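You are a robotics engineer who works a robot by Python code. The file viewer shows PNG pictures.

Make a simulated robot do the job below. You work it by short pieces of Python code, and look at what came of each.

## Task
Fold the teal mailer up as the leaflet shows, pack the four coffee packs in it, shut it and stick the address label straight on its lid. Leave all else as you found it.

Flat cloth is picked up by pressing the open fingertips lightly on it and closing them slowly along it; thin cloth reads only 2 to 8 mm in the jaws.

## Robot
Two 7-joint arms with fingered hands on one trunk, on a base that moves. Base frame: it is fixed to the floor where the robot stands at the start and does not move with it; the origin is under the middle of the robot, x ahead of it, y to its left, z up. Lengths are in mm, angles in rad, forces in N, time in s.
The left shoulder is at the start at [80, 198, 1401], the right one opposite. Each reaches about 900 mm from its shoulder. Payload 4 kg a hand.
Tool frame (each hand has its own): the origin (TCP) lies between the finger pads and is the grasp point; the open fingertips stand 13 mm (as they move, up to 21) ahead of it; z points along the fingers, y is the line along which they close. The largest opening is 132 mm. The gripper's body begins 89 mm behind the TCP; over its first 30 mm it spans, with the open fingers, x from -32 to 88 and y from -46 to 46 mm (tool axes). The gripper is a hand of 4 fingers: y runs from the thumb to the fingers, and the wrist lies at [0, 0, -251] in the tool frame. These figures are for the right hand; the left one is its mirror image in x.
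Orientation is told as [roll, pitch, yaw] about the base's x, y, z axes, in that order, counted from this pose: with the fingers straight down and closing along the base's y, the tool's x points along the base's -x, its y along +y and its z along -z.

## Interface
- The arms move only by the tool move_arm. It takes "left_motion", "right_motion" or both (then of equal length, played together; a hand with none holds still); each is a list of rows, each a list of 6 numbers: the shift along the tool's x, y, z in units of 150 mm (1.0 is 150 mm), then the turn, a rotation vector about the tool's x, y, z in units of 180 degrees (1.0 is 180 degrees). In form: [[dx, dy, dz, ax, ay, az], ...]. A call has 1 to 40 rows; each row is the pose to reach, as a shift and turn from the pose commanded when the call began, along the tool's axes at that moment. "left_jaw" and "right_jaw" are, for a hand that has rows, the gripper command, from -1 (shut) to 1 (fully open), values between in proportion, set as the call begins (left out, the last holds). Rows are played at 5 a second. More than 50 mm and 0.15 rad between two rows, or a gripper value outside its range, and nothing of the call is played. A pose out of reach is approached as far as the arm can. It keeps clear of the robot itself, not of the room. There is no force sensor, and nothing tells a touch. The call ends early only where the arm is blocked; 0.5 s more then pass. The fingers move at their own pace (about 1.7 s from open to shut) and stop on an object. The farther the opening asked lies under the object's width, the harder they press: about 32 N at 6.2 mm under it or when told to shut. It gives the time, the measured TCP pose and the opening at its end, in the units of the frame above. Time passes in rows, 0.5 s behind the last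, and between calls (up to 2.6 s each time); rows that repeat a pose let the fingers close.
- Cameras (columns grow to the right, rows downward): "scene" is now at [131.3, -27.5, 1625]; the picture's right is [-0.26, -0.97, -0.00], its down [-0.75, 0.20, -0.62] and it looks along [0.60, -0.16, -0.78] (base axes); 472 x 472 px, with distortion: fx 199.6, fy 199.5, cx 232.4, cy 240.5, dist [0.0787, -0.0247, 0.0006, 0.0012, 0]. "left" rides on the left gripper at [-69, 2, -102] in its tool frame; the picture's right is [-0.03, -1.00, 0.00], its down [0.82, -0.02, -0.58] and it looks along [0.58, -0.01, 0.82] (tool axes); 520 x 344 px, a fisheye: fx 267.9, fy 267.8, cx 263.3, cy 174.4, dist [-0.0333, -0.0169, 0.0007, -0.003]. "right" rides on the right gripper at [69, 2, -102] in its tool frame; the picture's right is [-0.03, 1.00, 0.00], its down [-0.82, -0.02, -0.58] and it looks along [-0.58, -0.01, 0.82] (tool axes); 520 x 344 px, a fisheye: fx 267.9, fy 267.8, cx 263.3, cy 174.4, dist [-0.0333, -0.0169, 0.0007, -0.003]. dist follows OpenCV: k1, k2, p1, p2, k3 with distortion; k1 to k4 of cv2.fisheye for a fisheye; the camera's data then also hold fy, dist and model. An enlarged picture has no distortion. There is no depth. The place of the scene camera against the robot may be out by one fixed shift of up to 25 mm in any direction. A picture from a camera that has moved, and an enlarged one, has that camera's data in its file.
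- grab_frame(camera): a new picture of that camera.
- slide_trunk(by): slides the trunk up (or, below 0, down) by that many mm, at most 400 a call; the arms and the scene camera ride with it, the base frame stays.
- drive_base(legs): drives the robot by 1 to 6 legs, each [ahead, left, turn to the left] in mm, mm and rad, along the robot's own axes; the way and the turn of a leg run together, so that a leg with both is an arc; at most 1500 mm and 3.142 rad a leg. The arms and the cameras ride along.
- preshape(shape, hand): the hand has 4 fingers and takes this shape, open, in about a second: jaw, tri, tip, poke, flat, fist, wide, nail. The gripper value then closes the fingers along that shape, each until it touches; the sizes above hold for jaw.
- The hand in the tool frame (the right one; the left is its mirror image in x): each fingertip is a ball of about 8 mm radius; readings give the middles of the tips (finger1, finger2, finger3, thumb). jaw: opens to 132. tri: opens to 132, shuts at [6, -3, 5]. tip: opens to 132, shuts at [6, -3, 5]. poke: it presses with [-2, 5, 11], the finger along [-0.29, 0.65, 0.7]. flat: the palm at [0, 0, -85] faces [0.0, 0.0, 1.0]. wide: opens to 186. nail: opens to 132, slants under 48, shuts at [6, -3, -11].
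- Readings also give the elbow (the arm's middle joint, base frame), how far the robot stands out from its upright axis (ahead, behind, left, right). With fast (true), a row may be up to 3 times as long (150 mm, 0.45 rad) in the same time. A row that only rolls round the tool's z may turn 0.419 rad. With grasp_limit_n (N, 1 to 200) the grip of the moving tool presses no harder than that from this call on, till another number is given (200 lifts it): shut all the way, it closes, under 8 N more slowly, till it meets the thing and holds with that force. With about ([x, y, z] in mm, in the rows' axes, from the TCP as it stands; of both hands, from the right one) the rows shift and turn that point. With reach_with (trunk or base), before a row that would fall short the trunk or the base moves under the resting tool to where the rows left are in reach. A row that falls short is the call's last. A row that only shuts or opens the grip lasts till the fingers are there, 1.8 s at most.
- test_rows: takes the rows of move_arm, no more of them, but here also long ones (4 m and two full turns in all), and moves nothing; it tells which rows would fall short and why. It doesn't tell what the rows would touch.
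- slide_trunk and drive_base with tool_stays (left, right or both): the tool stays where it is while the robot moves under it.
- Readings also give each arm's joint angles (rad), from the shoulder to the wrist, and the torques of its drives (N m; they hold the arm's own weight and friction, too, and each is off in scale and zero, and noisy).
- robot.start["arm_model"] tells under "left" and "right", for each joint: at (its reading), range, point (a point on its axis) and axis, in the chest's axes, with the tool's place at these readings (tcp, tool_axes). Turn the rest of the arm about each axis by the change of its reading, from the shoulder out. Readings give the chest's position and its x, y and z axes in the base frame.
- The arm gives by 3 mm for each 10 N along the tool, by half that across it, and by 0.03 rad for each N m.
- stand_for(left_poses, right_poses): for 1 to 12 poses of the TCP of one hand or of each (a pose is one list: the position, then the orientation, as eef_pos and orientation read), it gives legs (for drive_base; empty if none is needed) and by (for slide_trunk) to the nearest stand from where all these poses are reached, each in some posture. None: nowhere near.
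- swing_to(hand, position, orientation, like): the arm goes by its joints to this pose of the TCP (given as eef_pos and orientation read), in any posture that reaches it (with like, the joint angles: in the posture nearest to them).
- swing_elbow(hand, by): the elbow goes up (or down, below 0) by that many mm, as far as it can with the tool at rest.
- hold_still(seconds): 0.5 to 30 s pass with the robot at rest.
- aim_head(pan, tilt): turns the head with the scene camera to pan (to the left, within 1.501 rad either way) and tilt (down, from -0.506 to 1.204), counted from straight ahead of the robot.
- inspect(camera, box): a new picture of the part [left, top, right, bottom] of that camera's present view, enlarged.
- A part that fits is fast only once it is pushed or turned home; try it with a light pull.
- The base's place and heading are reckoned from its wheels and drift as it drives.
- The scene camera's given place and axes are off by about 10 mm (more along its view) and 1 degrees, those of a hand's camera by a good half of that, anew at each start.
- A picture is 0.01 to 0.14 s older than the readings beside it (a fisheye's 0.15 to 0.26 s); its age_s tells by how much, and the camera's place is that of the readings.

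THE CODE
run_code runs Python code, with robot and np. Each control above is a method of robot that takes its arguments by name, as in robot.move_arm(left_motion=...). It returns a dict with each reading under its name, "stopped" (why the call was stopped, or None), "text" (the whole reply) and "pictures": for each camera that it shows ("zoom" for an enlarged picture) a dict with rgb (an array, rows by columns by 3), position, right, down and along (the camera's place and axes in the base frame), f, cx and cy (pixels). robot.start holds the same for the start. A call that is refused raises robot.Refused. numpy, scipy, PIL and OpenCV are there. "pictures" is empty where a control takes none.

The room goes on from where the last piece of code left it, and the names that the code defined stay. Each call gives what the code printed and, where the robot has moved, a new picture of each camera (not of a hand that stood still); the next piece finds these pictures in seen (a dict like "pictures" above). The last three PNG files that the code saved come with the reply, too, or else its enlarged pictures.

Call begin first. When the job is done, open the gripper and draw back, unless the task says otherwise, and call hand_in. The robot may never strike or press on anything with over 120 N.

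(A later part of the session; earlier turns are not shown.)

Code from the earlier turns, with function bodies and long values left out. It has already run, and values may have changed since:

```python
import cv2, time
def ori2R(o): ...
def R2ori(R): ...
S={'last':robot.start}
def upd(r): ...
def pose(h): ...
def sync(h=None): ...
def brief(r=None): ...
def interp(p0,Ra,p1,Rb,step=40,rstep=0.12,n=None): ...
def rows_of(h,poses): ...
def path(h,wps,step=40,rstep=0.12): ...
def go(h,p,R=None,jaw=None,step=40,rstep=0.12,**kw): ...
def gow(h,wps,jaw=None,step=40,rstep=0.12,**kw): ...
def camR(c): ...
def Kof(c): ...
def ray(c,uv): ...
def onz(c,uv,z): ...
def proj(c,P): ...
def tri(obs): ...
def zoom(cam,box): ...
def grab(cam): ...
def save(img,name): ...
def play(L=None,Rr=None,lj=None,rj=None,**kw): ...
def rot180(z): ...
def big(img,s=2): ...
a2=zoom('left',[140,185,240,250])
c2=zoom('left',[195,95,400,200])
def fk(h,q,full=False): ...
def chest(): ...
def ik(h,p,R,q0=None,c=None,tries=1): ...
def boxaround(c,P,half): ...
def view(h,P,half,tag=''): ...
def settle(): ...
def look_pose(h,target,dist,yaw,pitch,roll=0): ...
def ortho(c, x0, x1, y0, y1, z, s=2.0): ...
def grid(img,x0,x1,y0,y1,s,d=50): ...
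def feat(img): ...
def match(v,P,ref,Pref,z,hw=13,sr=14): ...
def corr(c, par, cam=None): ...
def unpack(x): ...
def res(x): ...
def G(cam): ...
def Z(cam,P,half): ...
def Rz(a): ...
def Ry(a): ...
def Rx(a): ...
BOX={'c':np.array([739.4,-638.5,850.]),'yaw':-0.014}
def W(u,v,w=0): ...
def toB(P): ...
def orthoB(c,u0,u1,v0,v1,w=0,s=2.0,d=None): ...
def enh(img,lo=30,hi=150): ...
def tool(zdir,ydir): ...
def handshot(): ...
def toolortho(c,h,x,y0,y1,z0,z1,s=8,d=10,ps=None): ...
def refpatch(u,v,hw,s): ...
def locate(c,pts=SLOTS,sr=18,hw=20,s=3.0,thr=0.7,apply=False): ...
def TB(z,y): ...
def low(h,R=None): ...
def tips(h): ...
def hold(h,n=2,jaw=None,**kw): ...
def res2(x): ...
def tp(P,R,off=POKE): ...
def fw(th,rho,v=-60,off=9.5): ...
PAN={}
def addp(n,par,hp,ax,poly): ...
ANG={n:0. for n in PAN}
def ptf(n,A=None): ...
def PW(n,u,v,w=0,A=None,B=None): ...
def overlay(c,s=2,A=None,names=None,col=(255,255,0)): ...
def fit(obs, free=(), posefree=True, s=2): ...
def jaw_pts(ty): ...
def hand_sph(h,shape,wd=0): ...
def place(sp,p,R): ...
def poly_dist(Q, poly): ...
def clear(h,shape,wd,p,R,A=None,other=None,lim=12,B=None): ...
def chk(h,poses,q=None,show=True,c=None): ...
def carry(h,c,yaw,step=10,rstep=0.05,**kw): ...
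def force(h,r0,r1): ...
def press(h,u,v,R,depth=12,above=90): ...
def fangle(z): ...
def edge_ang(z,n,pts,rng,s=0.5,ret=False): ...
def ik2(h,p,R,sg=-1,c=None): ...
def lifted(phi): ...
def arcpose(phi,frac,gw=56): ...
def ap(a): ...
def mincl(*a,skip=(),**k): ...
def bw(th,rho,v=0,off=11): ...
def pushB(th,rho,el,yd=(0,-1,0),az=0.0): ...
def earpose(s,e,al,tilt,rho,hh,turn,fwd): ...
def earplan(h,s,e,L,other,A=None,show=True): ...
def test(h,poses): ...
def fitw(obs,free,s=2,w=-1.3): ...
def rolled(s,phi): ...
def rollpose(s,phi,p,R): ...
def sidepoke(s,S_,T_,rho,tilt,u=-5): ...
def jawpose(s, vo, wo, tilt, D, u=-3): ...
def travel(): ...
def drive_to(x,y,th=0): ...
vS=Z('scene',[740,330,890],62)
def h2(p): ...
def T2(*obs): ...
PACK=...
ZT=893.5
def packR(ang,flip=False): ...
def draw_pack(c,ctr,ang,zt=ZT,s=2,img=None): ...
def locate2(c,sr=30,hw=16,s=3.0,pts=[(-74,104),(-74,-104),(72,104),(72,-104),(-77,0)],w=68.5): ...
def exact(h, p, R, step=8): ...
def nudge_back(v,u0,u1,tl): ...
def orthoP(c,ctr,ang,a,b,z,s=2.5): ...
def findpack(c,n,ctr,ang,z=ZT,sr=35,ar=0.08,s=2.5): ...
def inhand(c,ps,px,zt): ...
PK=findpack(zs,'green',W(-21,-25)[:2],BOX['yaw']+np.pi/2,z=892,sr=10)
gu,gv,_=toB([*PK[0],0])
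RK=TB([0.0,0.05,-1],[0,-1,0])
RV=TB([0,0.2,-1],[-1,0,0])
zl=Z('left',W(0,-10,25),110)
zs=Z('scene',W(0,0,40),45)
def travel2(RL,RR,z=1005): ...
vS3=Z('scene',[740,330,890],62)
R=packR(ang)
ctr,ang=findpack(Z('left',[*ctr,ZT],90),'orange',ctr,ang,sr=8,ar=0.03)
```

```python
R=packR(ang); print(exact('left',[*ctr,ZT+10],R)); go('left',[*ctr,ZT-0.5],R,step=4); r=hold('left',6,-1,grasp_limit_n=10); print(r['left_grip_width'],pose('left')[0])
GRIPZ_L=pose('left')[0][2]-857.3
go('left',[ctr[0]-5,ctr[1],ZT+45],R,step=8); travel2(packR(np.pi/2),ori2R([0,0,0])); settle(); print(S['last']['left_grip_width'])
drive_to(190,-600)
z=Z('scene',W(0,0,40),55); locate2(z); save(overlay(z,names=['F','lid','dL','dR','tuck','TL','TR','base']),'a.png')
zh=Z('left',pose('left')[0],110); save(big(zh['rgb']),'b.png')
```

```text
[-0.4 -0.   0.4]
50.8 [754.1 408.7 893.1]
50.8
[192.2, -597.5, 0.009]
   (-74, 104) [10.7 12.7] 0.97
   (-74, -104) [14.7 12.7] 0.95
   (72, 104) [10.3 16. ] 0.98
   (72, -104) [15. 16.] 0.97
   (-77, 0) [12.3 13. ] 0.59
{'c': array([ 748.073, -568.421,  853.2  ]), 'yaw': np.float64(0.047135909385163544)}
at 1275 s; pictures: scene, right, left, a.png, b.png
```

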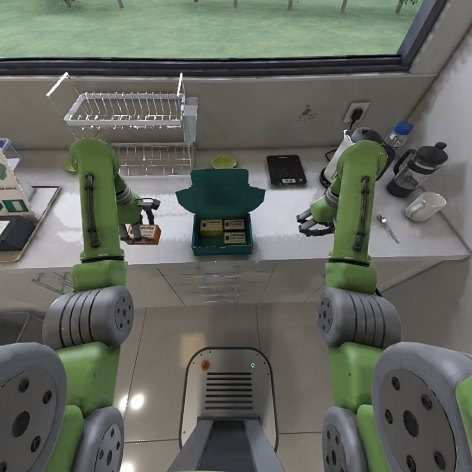

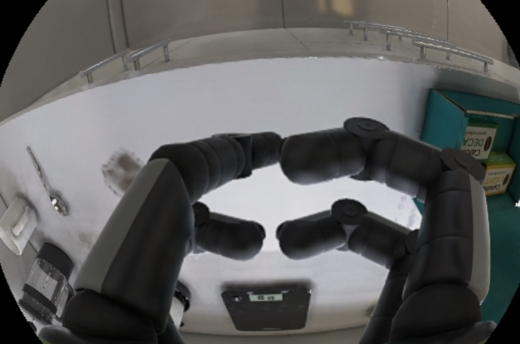

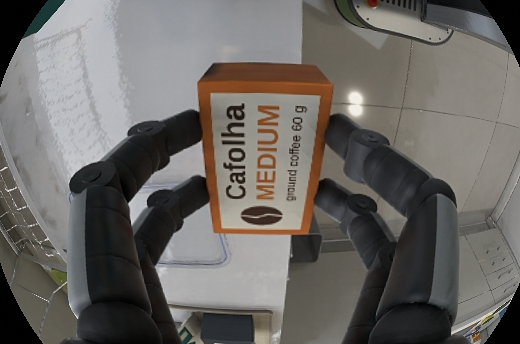

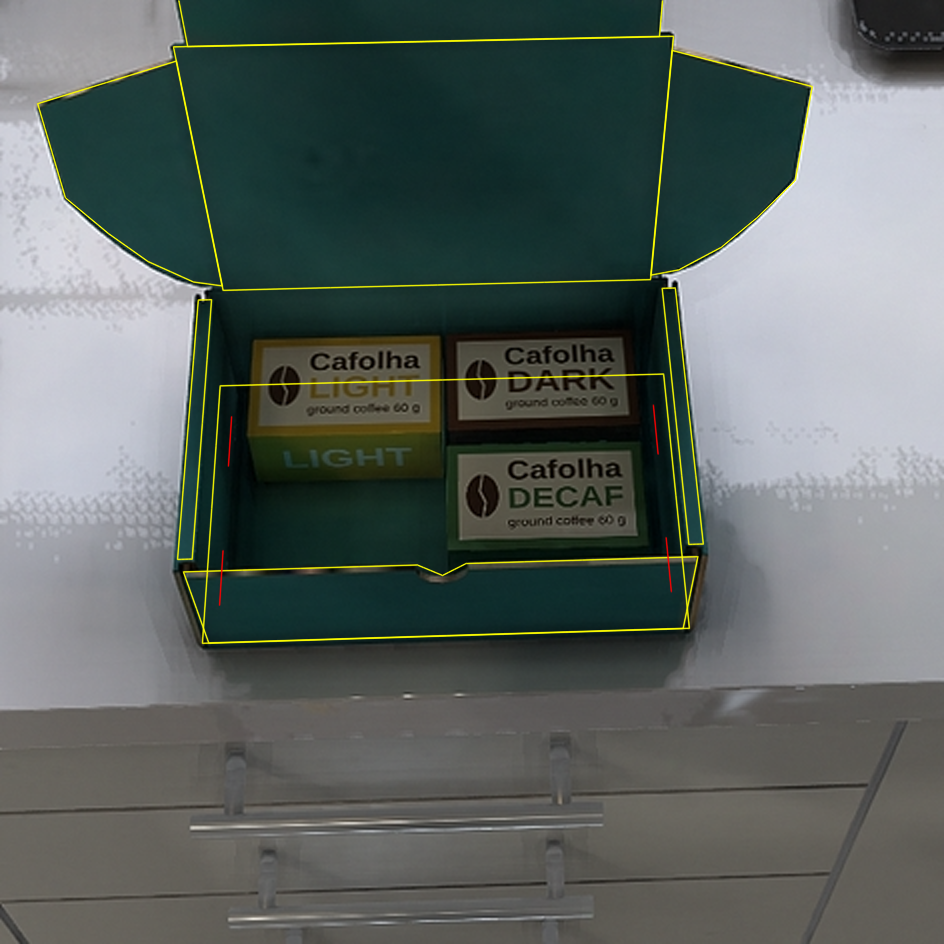

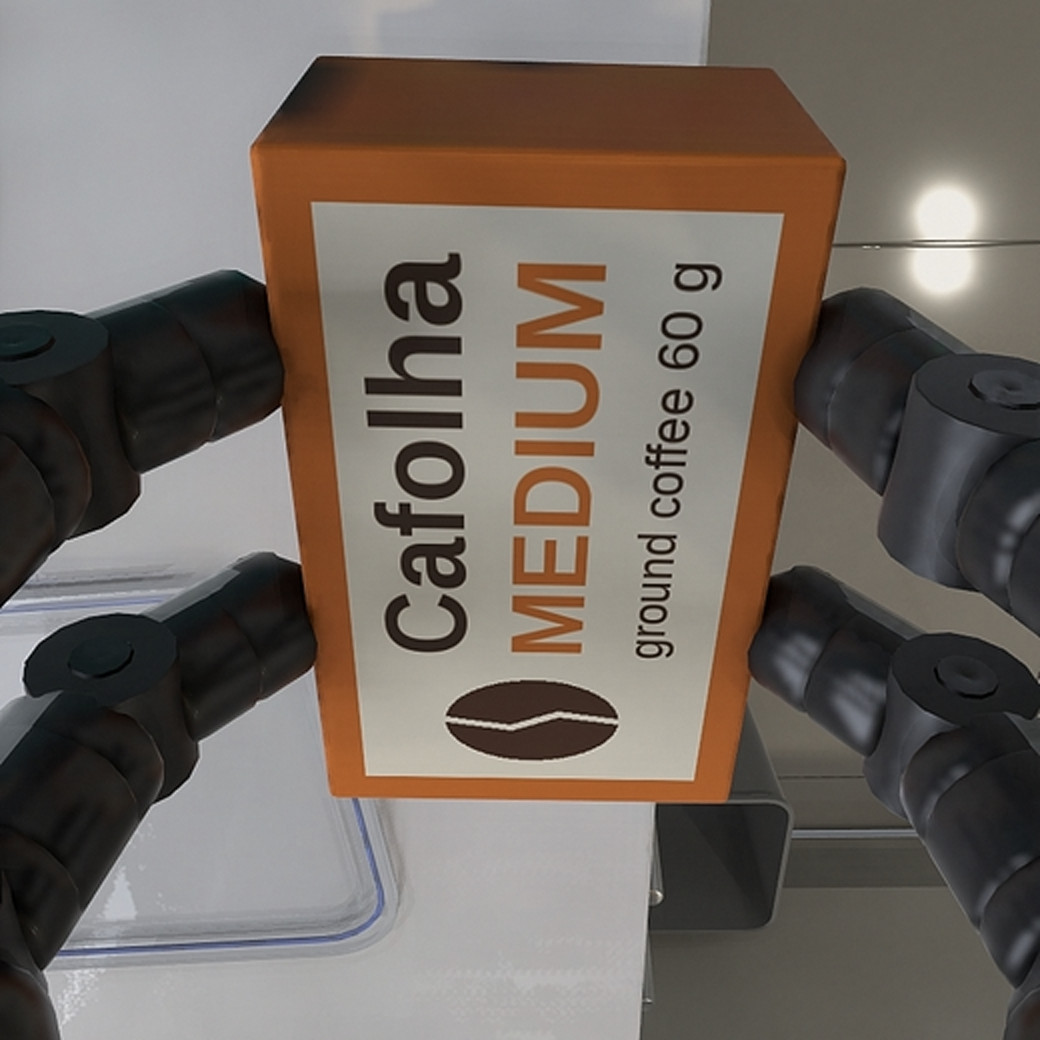

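```python
import inspect as _ins
print(BOX, ANG)
print(brief())
c=G('scene'); print(c.keys())
```

```text
{'c': array([ 748.073, -568.421,  853.2  ]), 'yaw': np.float64(0.047135909385163544)} {'base': 0.0, 'F': np.float64(87.0852130055875), 'B': np.float64(87.99772375907882), 'lid': np.float64(-0.7519809971393454), 'tuck': np.float64(-0.9573848806416102), 'eFL': 90, 'eBL': 90, 'dL': 0.0, 'SL': 90, 'TL': 90, 'IL': 90, 'eFR': 90, 'eBR': 90, 'dR': 0.0, 'SR': 90, 'TR': 90, 'IR': 90}
t 1275.0 stopped None
  left [672.9, -325.5, 1004.5] [0.0, 0.001, -1.57] w 50.8 jaw q [0.171, -0.333, 1.681, 0.648, 1.1, -2.646, 0.922] elb [381.5, -379.0, 1165.3]
  right [674.2, -865.2, 1005.7] [0.003, -0.004, 0.002] w 0.0 poke q [0.187, -0.339, 1.648, 0.707, 1.154, -2.702, -0.599] elb [382.9, -814.7, 1159.1]
None
dict_keys(['position', 'right', 'down', 'along', 'f', 'cx', 'cy', 'fy', 'dist', 'model', 'age_s', 'rgb', 'raw', 'cam'])
at 1275 s; pictures: none, as the robot has not moved
```

```python
print(PAN)
z=Z('scene',W(0,0,40),230)
from PIL import Image
Image.fromarray(z['rgb']).resize((944,944),Image.LANCZOS).save('a.png')
```

```text
{'base': (None, array([0., 0., 0.]), array([0., 0., 1.]), array([[ -71. , -108.5,    0. ],
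       [  71. , -108.5,    0. ],
       [  71. ,  108.5,    0. ],
       [ -71. ,  108.5,    0. ]])), 'F': ('base', array([-71.,   0.,   0.]), array([0., 1., 0.]), array([[ -71. ,  105.7,    0. ],
       [-139.5,  105.7,    0. ],
       [-139.5,   10. ,    0. ],
       [-129.5,    0. ,    0. ],
       [-139.5,  -10. ,    0. ],
       [-139.5, -105.7,    0. ],
       [ -71. , -105.7,    0. ]])), 'B': ('base', array([71.,  0.,  0.]), array([ 0., -1.,  0.]), array([[  71. ,  105.7,    0. ],
       [ 140. ,  105.7,    0. ],
       [ 140. , -105.7,    0. ],
       [  71. , -105.7,    0. ]])), 'lid': ('B', array([140.,   0.,   0.]), array([ 0., -1.,  0.]), array([[140. ,  97.5,   0. ],
       [279. ,  97.5,   0. ],
       [279. , -97.5,   0. ],
       [140. , -97.5,   0. ]])), 'tuck': ('lid', array([279.,   0.,   0.]), array([ 0., -1.,  0.]), array([[279.,  92.,   0.],
       [320.,  92.,   0.],
       [334.,  86.,   0.],
       [340.,  73.,   0.],
       [340., -73.,   0.],
       [334., -86.,   0.],
       [320., -92.,   0.],
       [279., -92.,   0.]])), 'eFL': ('F', array([  0. , 105.7,   0. ]), array([1., 0., 0.]), array([[ -74.5,  105.7,    0. ],
       [ -74.5,  168.5,    0. ],
       [ -78. ,  172. ,    0. ],
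       [-121.5,  172. ,    0. ],
       [-134.5,  148. ,    0. ],
       [-137. ,  105.7,    0. ]])), 'eBL': ('B', array([  0. , 105.7,   0. ]), array([1., 0., 0.]), array([[ 75. , 105.7,   0. ],
       [ 75. , 168.5,   0. ],
       [ 78.5, 172. ,   0. ],
       [122. , 172. ,   0. ],
       [135. , 148. ,   0. ],
       [137.5, 105.7,   0. ]])), 'dL': ('lid', array([ 0. , 97.5,  0. ]), array([1., 0., 0.]), array([[143. ,  97.5,   0. ],
       [146. , 110. ,   0. ],
       [160. , 128. ,   0. ],
       [178. , 142. ,   0. ],
       [200. , 156. ,   0. ],
       [252. , 156. ,   0. ],
       [272. ,  97.5,   0. ]])), 'SL': ('base', array([  0. , 108.5,   0. ]), array([1., 0., 0.]), array([[-73. , 108.5,   0. ],
       [-73. , 177. ,   0. ],
       [ 73. , 177. ,   0. ],
       [ 73. , 108.5,   0. ]])), 'TL': ('SL', array([  0., 177.,   0.]), array([1., 0., 0.]), array([[-68.5, 177. ,   0. ],
       [-68.5, 183. ,   0. ],
       [ 68.5, 183. ,   0. ],
       [ 68.5, 177. ,   0. ]])), 'IL': ('TL', array([  0., 183.,   0.]), array([1., 0., 0.]), array([[-68.5, 183. ,   0. ],
       [-66. , 249. ,   0. ],
       [ 66. , 249. ,   0. ],
       [ 68.5, 183. ,   0. ]])), 'eFR': ('F', array([   0. , -105.7,    0. ]), array([-1.,  0.,  0.]), array([[ -74.5, -105.7,    0. ],
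       [ -74.5, -168.5,    0. ],
       [ -78. , -172. ,    0. ],
       [-121.5, -172. ,    0. ],
       [-134.5, -148. ,    0. ],
       [-137. , -105.7,    0. ]])), 'eBR': ('B', array([   0. , -105.7,    0. ]), array([-1.,  0.,  0.]), array([[  75. , -105.7,    0. ],
       [  75. , -168.5,    0. ],
       [  78.5, -172. ,    0. ],
       [ 122. , -172. ,    0. ],
       [ 135. , -148. ,    0. ],
       [ 137.5, -105.7,    0. ]])), 'dR': ('lid', array([  0. , -97.5,   0. ]), array([-1.,  0.,  0.]), array([[ 143. ,  -97.5,    0. ],
       [ 146. , -110. ,    0. ],
       [ 160. , -128. ,    0. ],
       [ 178. , -142. ,    0. ],
       [ 200. , -156. ,    0. ],
       [ 252. , -156. ,    0. ],
       [ 272. ,  -97.5,    0. ]])), 'SR': ('base', array([   0. , -108.5,    0. ]), array([-1.,  0.,  0.]), array([[ -73. , -108.5,    0. ],
       [ -73. , -177. ,    0. ],
       [  73. , -177. ,    0. ],
       [  73. , -108.5,    0. ]])), 'TR': ('SR', array([   0., -177.,    0.]), array([-1.,  0.,  0.]), array([[ -68.5, -177. ,    0. ],
       [ -68.5, -183. ,    0. ],
       [  68.5, -183. ,    0. ],
       [  68.5, -177. ,    0. ]])), 'IR': ('TR', array([   0., -183.,    0.]), array([-1.,  0.,  0.]), array([[ -68.5, -183. ,    0. ],
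       [ -66. , -249. ,    0. ],
       [  66. , -249. ,    0. ],
       [  68.5, -183. ,    0. ]]))}
at 1275 s; pictures: a.png
```

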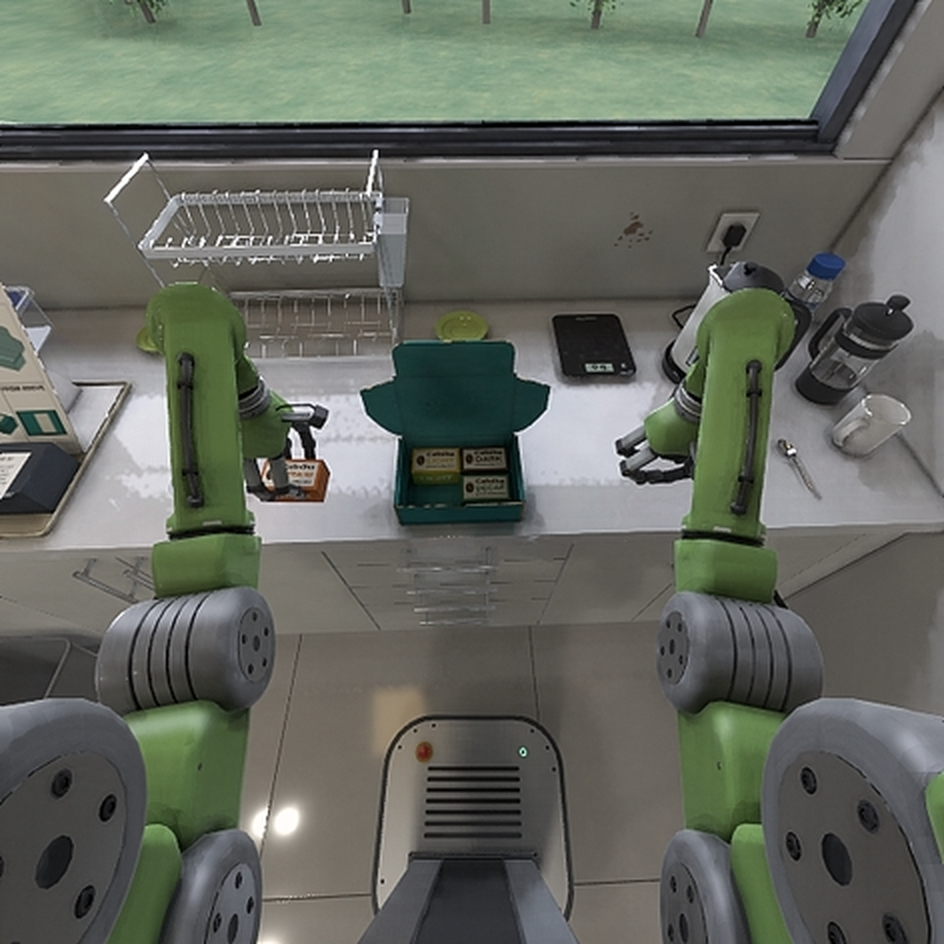

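```python
z=Z('scene',W(0,0,40),45)
im=orthoB(z,-110,110,-130,130,39,3.0,d=20)
save(im,'a.png'); save(big(z['rgb'],2),'b.png')
```

```text
at 1275 s; pictures: a.png, b.png
```

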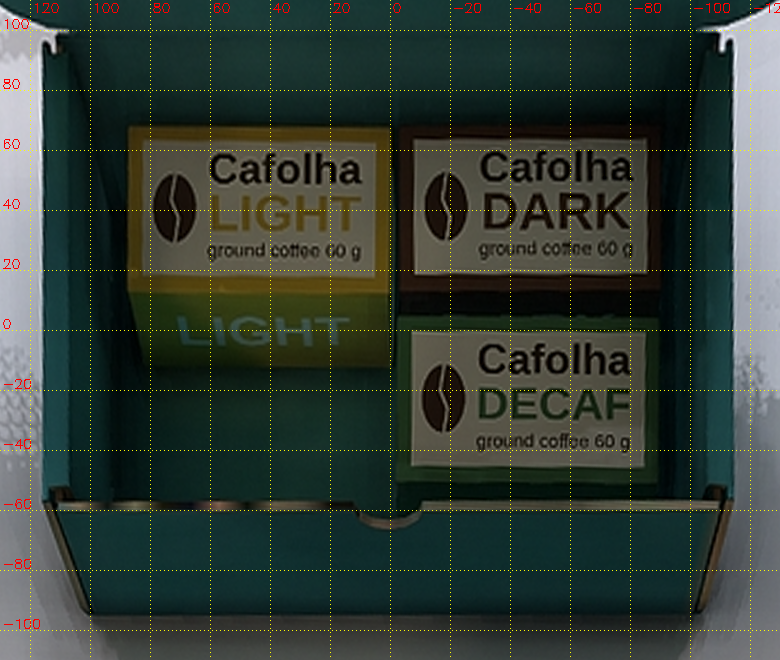

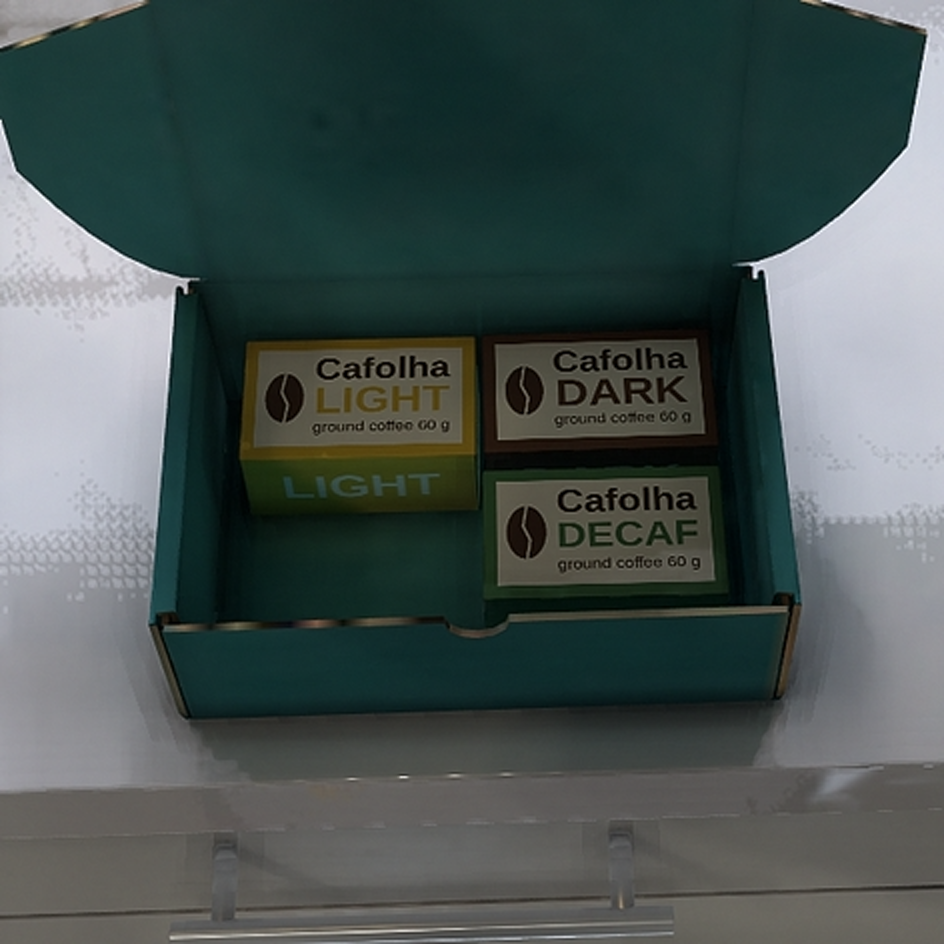

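```python
RB=TB([0,0,-1],[1,0,0])
for w in (125,100,85,70,60,53):
    print(w,clear('left','jaw',51,W(-20,45,w),RB,lim=15),clear('left','jaw',60,W(-20,45,w),RB,lim=15))
print(test('left',path('left',[(W(-40,150,150),RB),(W(-21,46,130),RB),(W(-21,46,53),RB)])))
gow('left',[(W(-45,150,150),RB),(W(-22,46,135),RB)],step=25)
print(exact('left',W(-21,46,112),RB,step=8))
c=G('left'); save(overlay(c,2,names=['base','F','B','TL','TR']),'a.png')
z=Z('scene',W(0,0,60),55); save(big(z['rgb'],2),'b.png')
```

```text
125 {} {}
100 {} {}
85 {} {'F': (12.6, 'f2d')}
70 {'F': (7.3, 'f2d')} {'F': (5.0, 'f2d')}
60 {'F': (0.5, 'f3m')} {'F': (-1.3, 'f2m')}
53 {'F': (-0.9, 'f3m')} {'F': (-3.4, 'f2m')}
every row is in reach
True
[-0.5 -0.6 -0.6]
at 1279 s; pictures: scene, left, a.png, b.png
```

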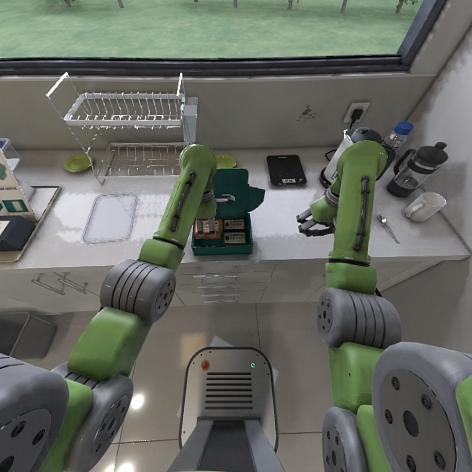

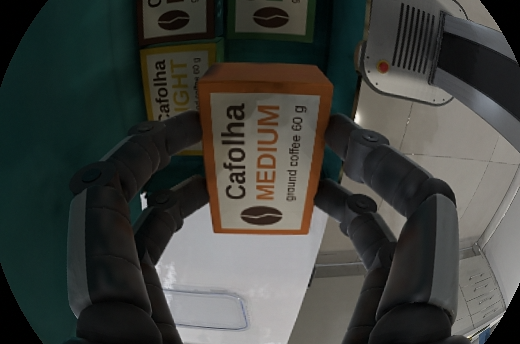

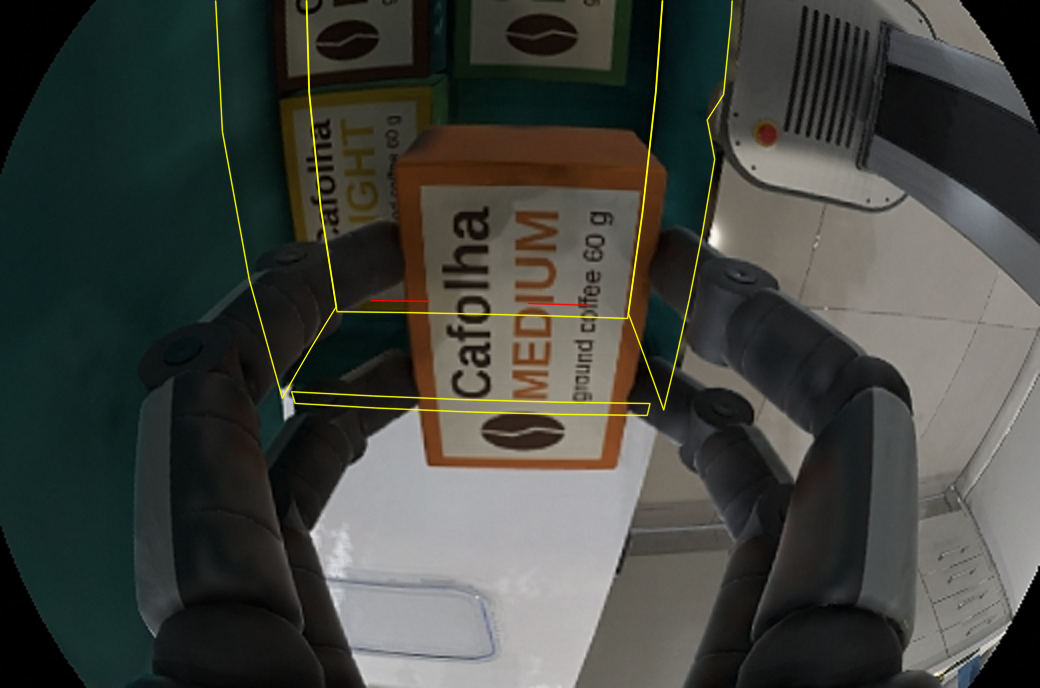

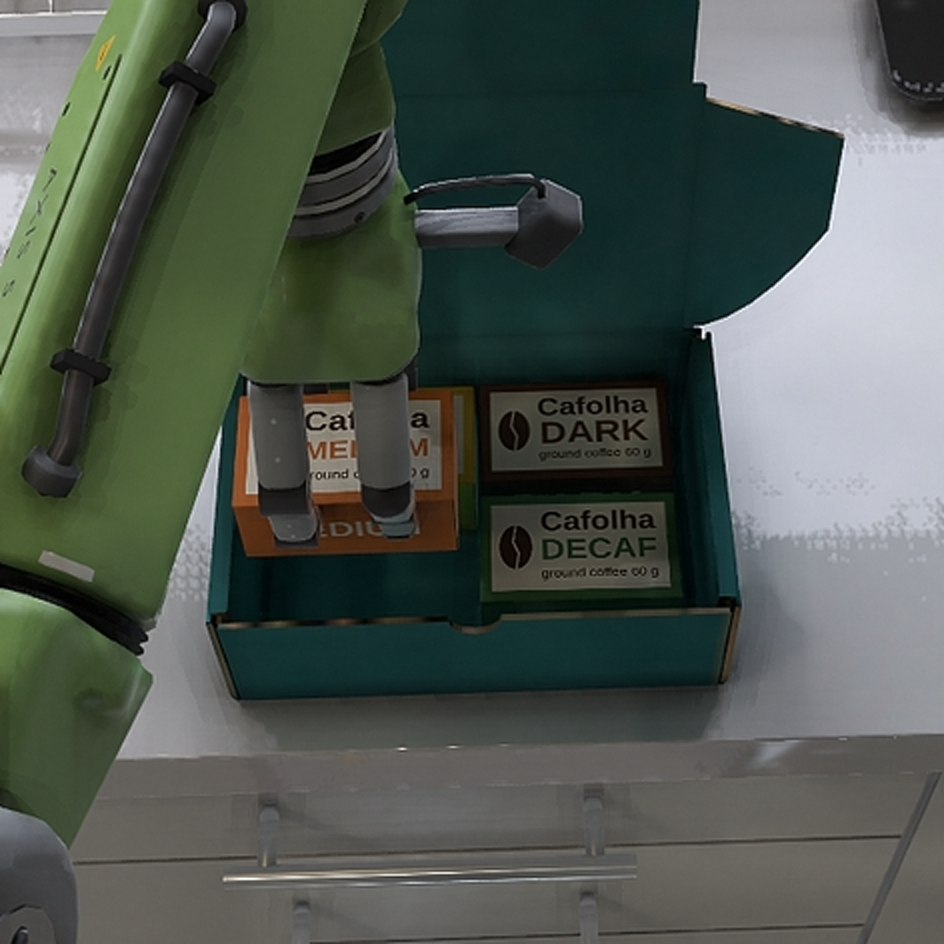

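```python
print(exact('left',W(-19.5,46,82),RB,step=6)); print(toB(pose('left')[0]))
c=G('left'); save(big(c['rgb'],2),'a.png')
pw=toB(pose('left')[0])[2]
im1=orthoB(c,-80,80,-40,110,38,4.0,d=10); im2=orthoB(c,-80,80,-40,110,pw+0.5,4.0,d=10)
save(np.hstack([enh(im1),enh(im2)]),'b.png')
```

```text
[0.1 0.5 0.1]
[-19.651  45.498  81.9  ]
at 1282 s; pictures: scene, left, a.png, b.png
```

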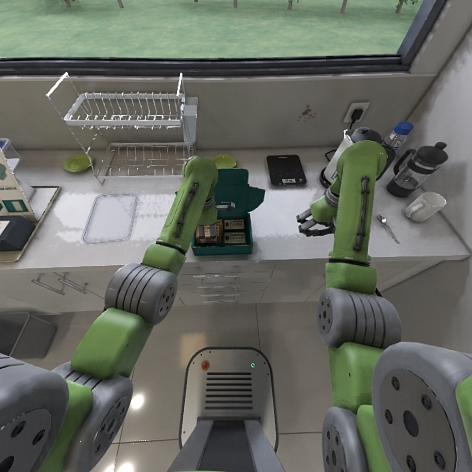

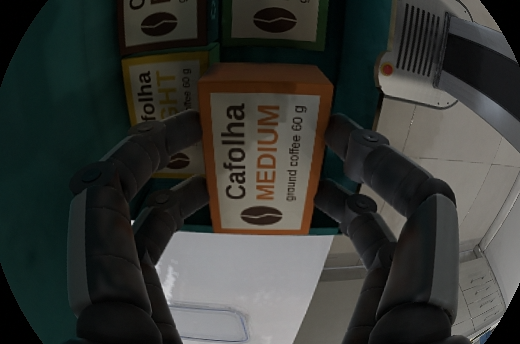

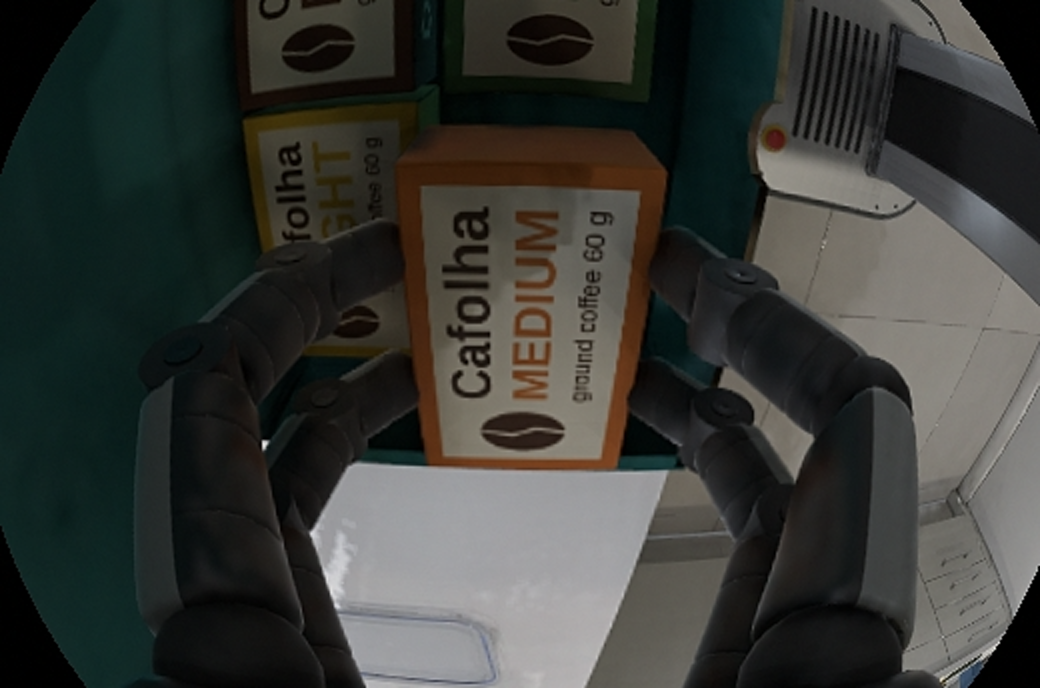

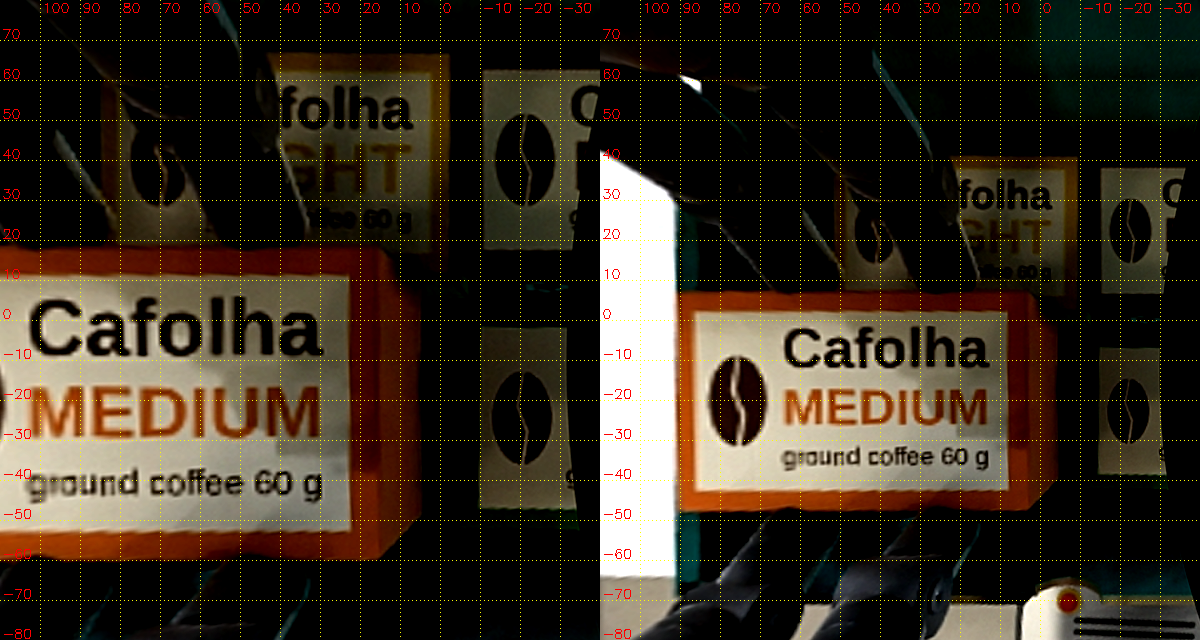

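```python
exact('left',W(-18.3,44.5,80),RB,step=4)
r0=S['last']
print(exact('left',W(-18.3,44.5,66),RB,step=4)); print(toB(pose('left')[0]))
c1=G('left')
print(exact('left',W(-18.3,44.5,53.5),RB,step=3)); print(toB(pose('left')[0])); print(force('left',r0,S['last']))
c=G('left'); save(np.vstack([big(c1['rgb'],1.6),big(c['rgb'],1.6)]),'a.png')
z=Z('scene',W(0,0,40),45); save(big(z['rgb'],2),'b.png')
```

```text
[ 1.3 -1.1  0.6]
[-18.456  43.239  66.5  ]
[-0.7  1.   0.4]
[-18.894  44.561  53.1  ]
[-1.567  0.219  0.631]
at 1288 s; pictures: scene, left, a.png, b.png
```

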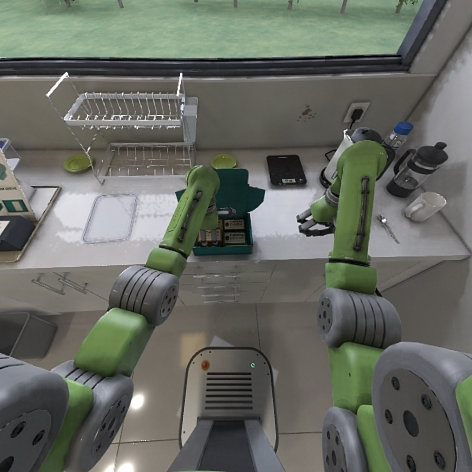

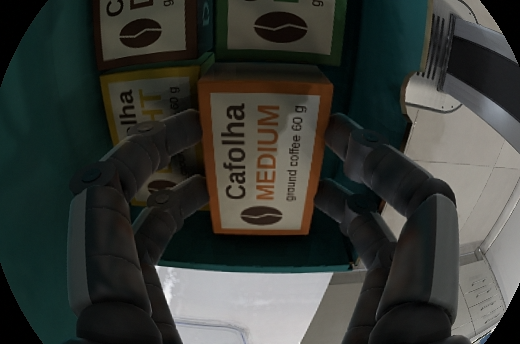

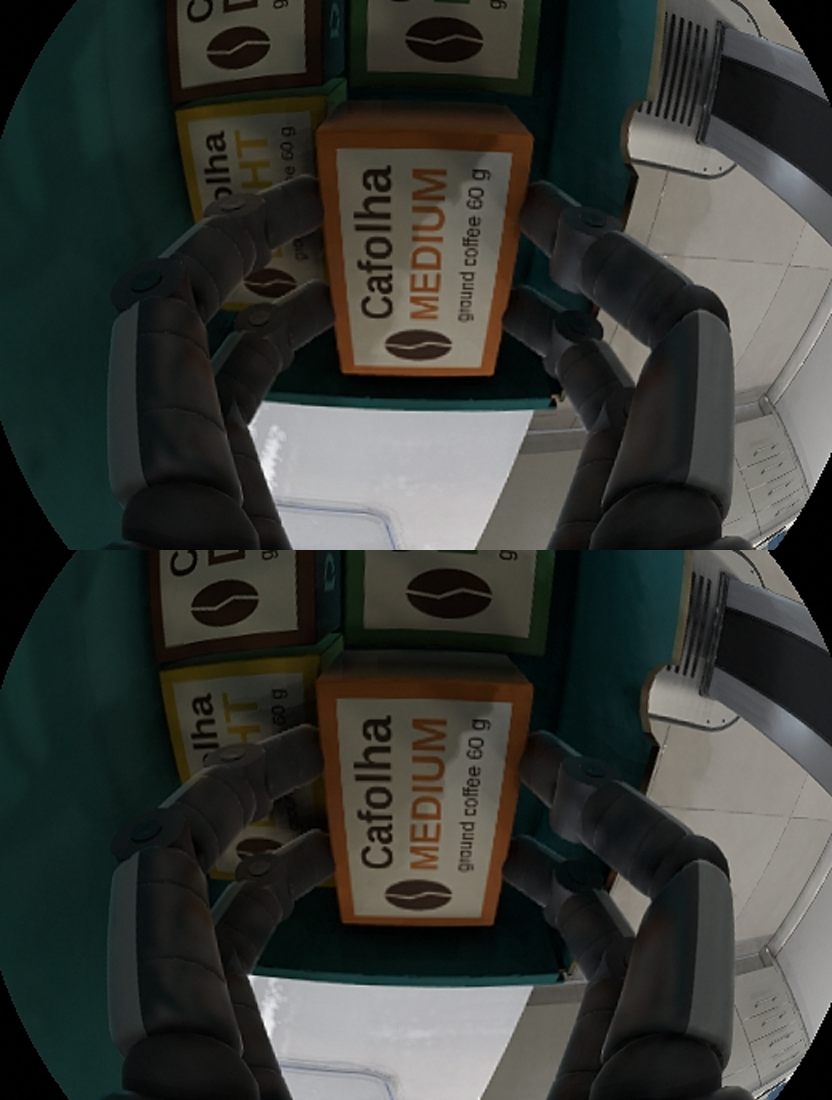

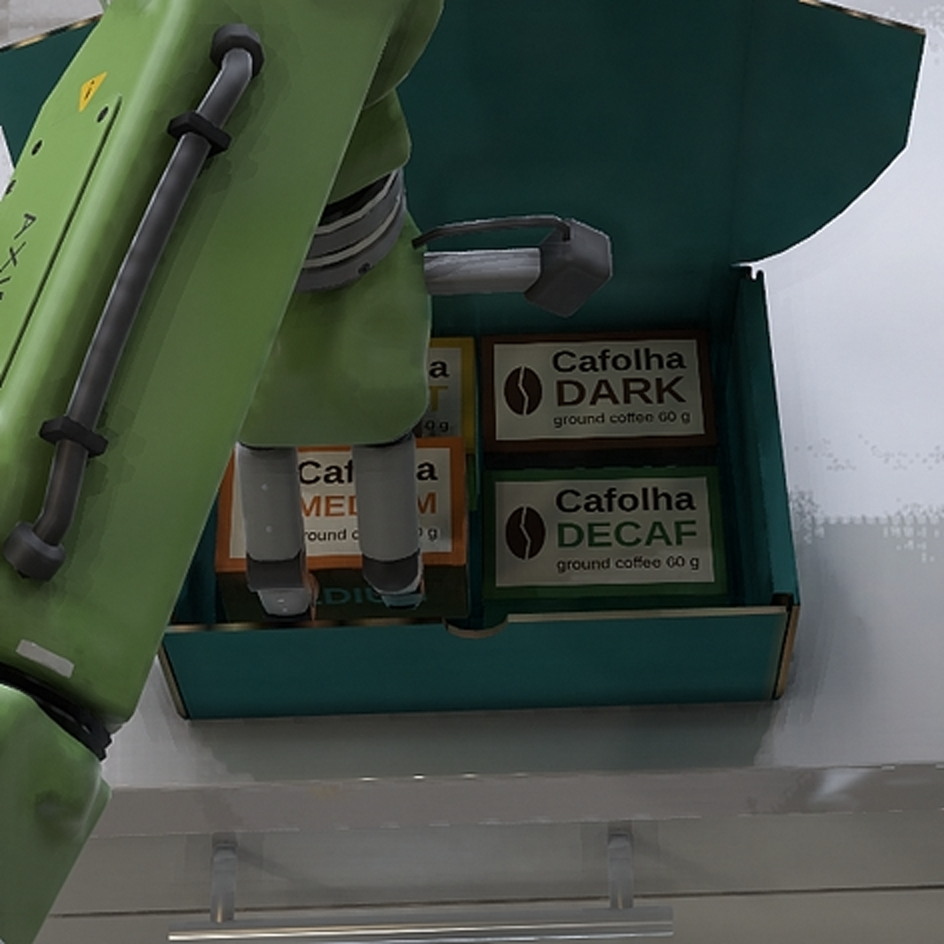

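```python
go('left',W(-17,44,52),RB,step=2)
hold('left',4,jaw=58/66-1); print(S['last']['left_gripper_width'] if 'left_gripper_width' in S['last'] else '')
brief()
c1=G('left')
gow('left',[(W(-15,44,70),RB,5),(W(-18,44,130),RB,15),(W(-50,200,170),RB,30)])
z=Z('scene',W(0,0,40),45)
save(orthoB(z,-110,110,-130,130,39,3.0,d=20),'b.png'); save(big(c1['rgb'],1.6),'a.png')
```

```text
t 1290.0 stopped None
  left [728.9, -525.9, 905.7] [0.0, 0.002, -1.525] w 56.8 jaw q [-0.276, -0.009, 1.264, 0.494, 0.761, -2.176, 1.077] elb [429.8, -442.8, 1138.2]
  right [673.9, -866.2, 1004.7] [0.003, -0.004, 0.002] w 0.0 poke q [0.187, -0.34, 1.649, 0.707, 1.155, -2.702, -0.599] elb [382.9, -814.7, 1159.1]
at 1294 s; pictures: scene, left, b.png, a.png
```

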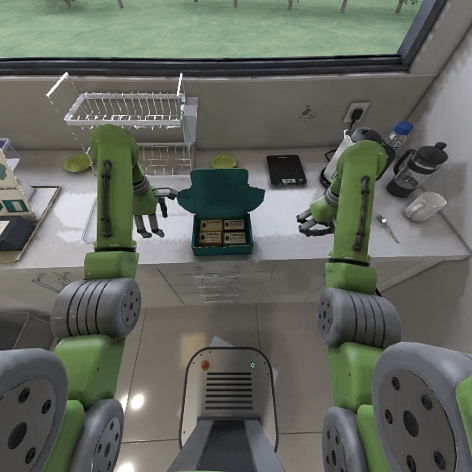

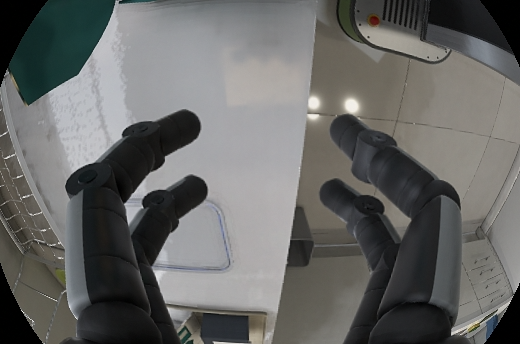

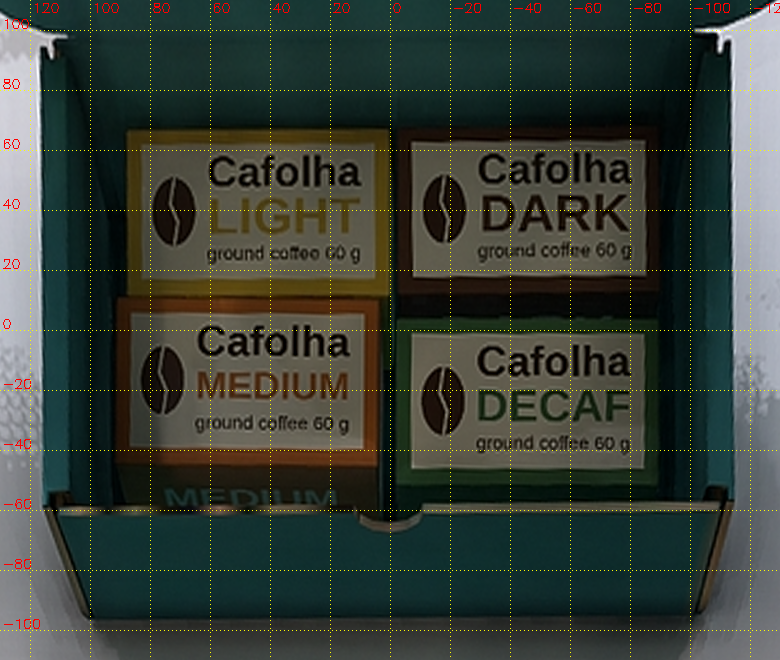

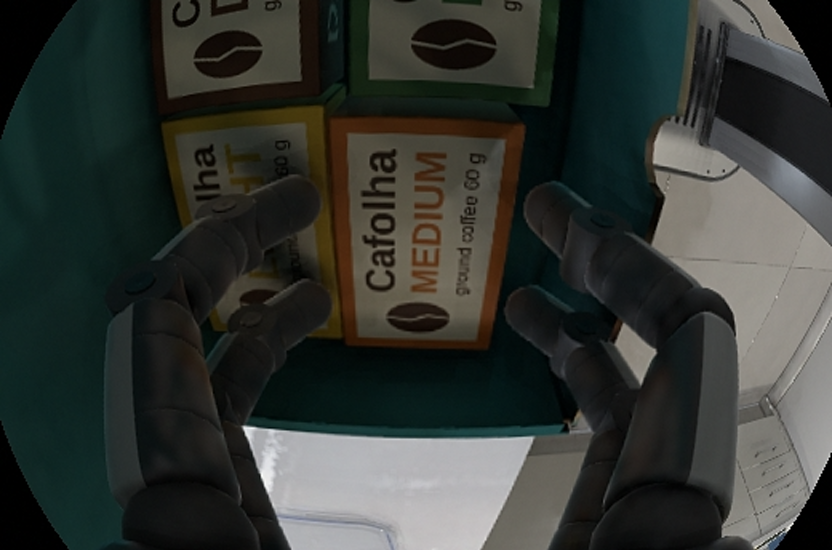

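```python
names=['z1','z2','z3','zl','zr','zg','zs','zh','a2','b2','c2','v0','vA','vB','vS','vR']
th=[]
for n in names:
    im=cv2.resize(globals()[n]['rgb'],(250,250)); cv2.putText(im,n,(5,20),0,0.7,(255,0,0),2); th.append(im)
save(np.vstack([np.hstack(th[i:i+4]) for i in range(0,16,4)]),'a.png')
zz=Z('scene',W(73,0,150),50); save(overlay(zz,2,names=['lid','tuck','dL','dR','TL','TR','B']),'b.png')
```

```text
at 1294 s; pictures: a.png, b.png
```

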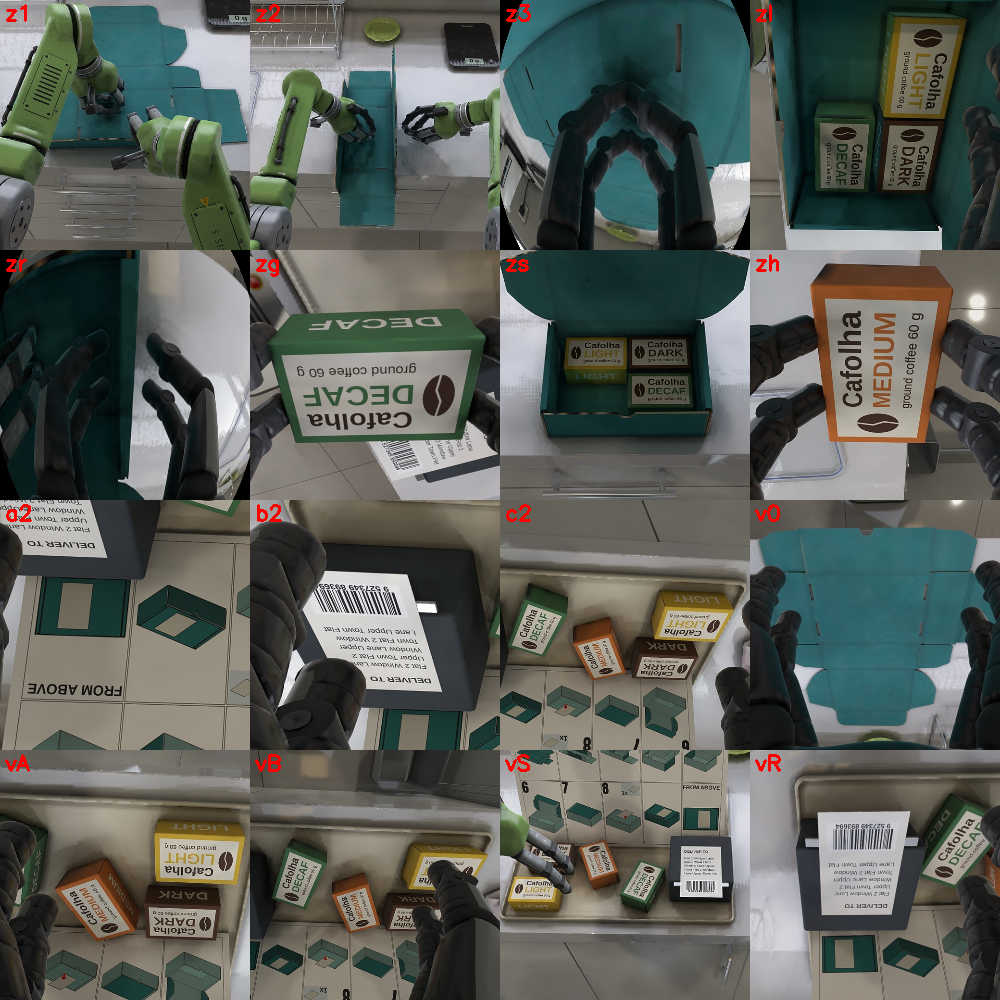

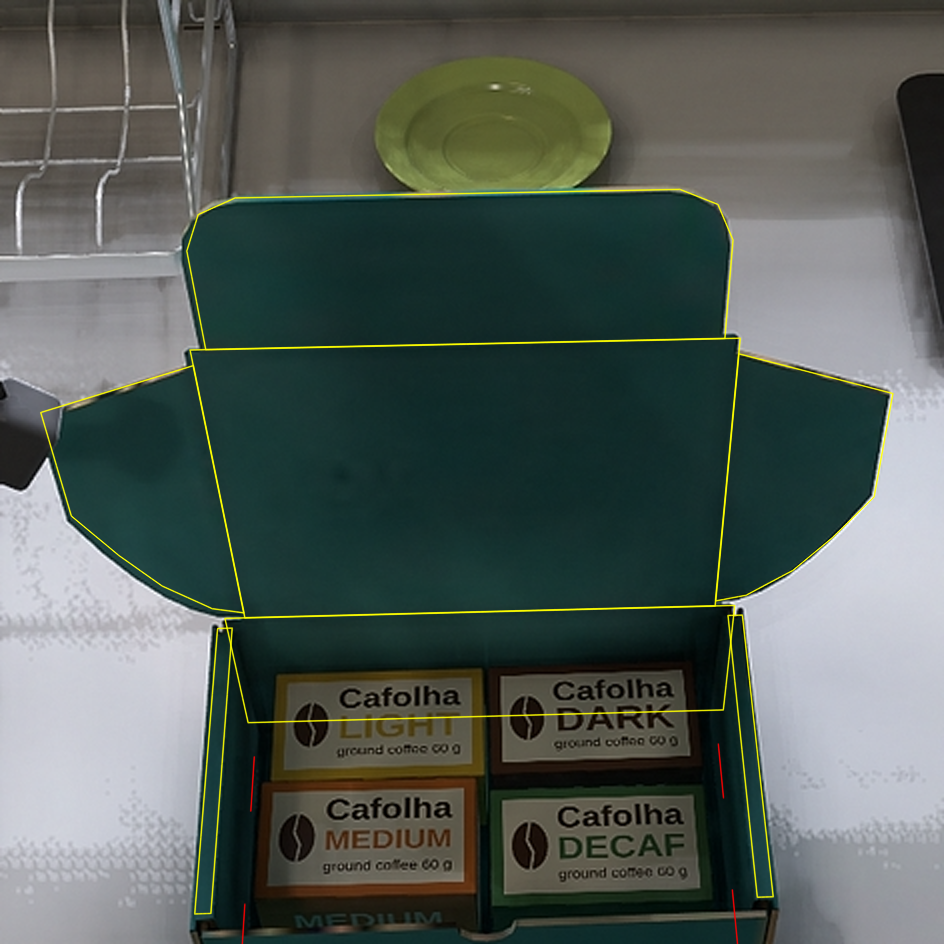

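```python
save(big(vS['rgb'],2),'a.png'); save(big(c2['rgb'][::-1,::-1].copy(),2),'b.png'); save(big(a2['rgb'][::-1,::-1].copy(),2),'c.png')
```

```text
at 1294 s; pictures: a.png, b.png, c.png
```

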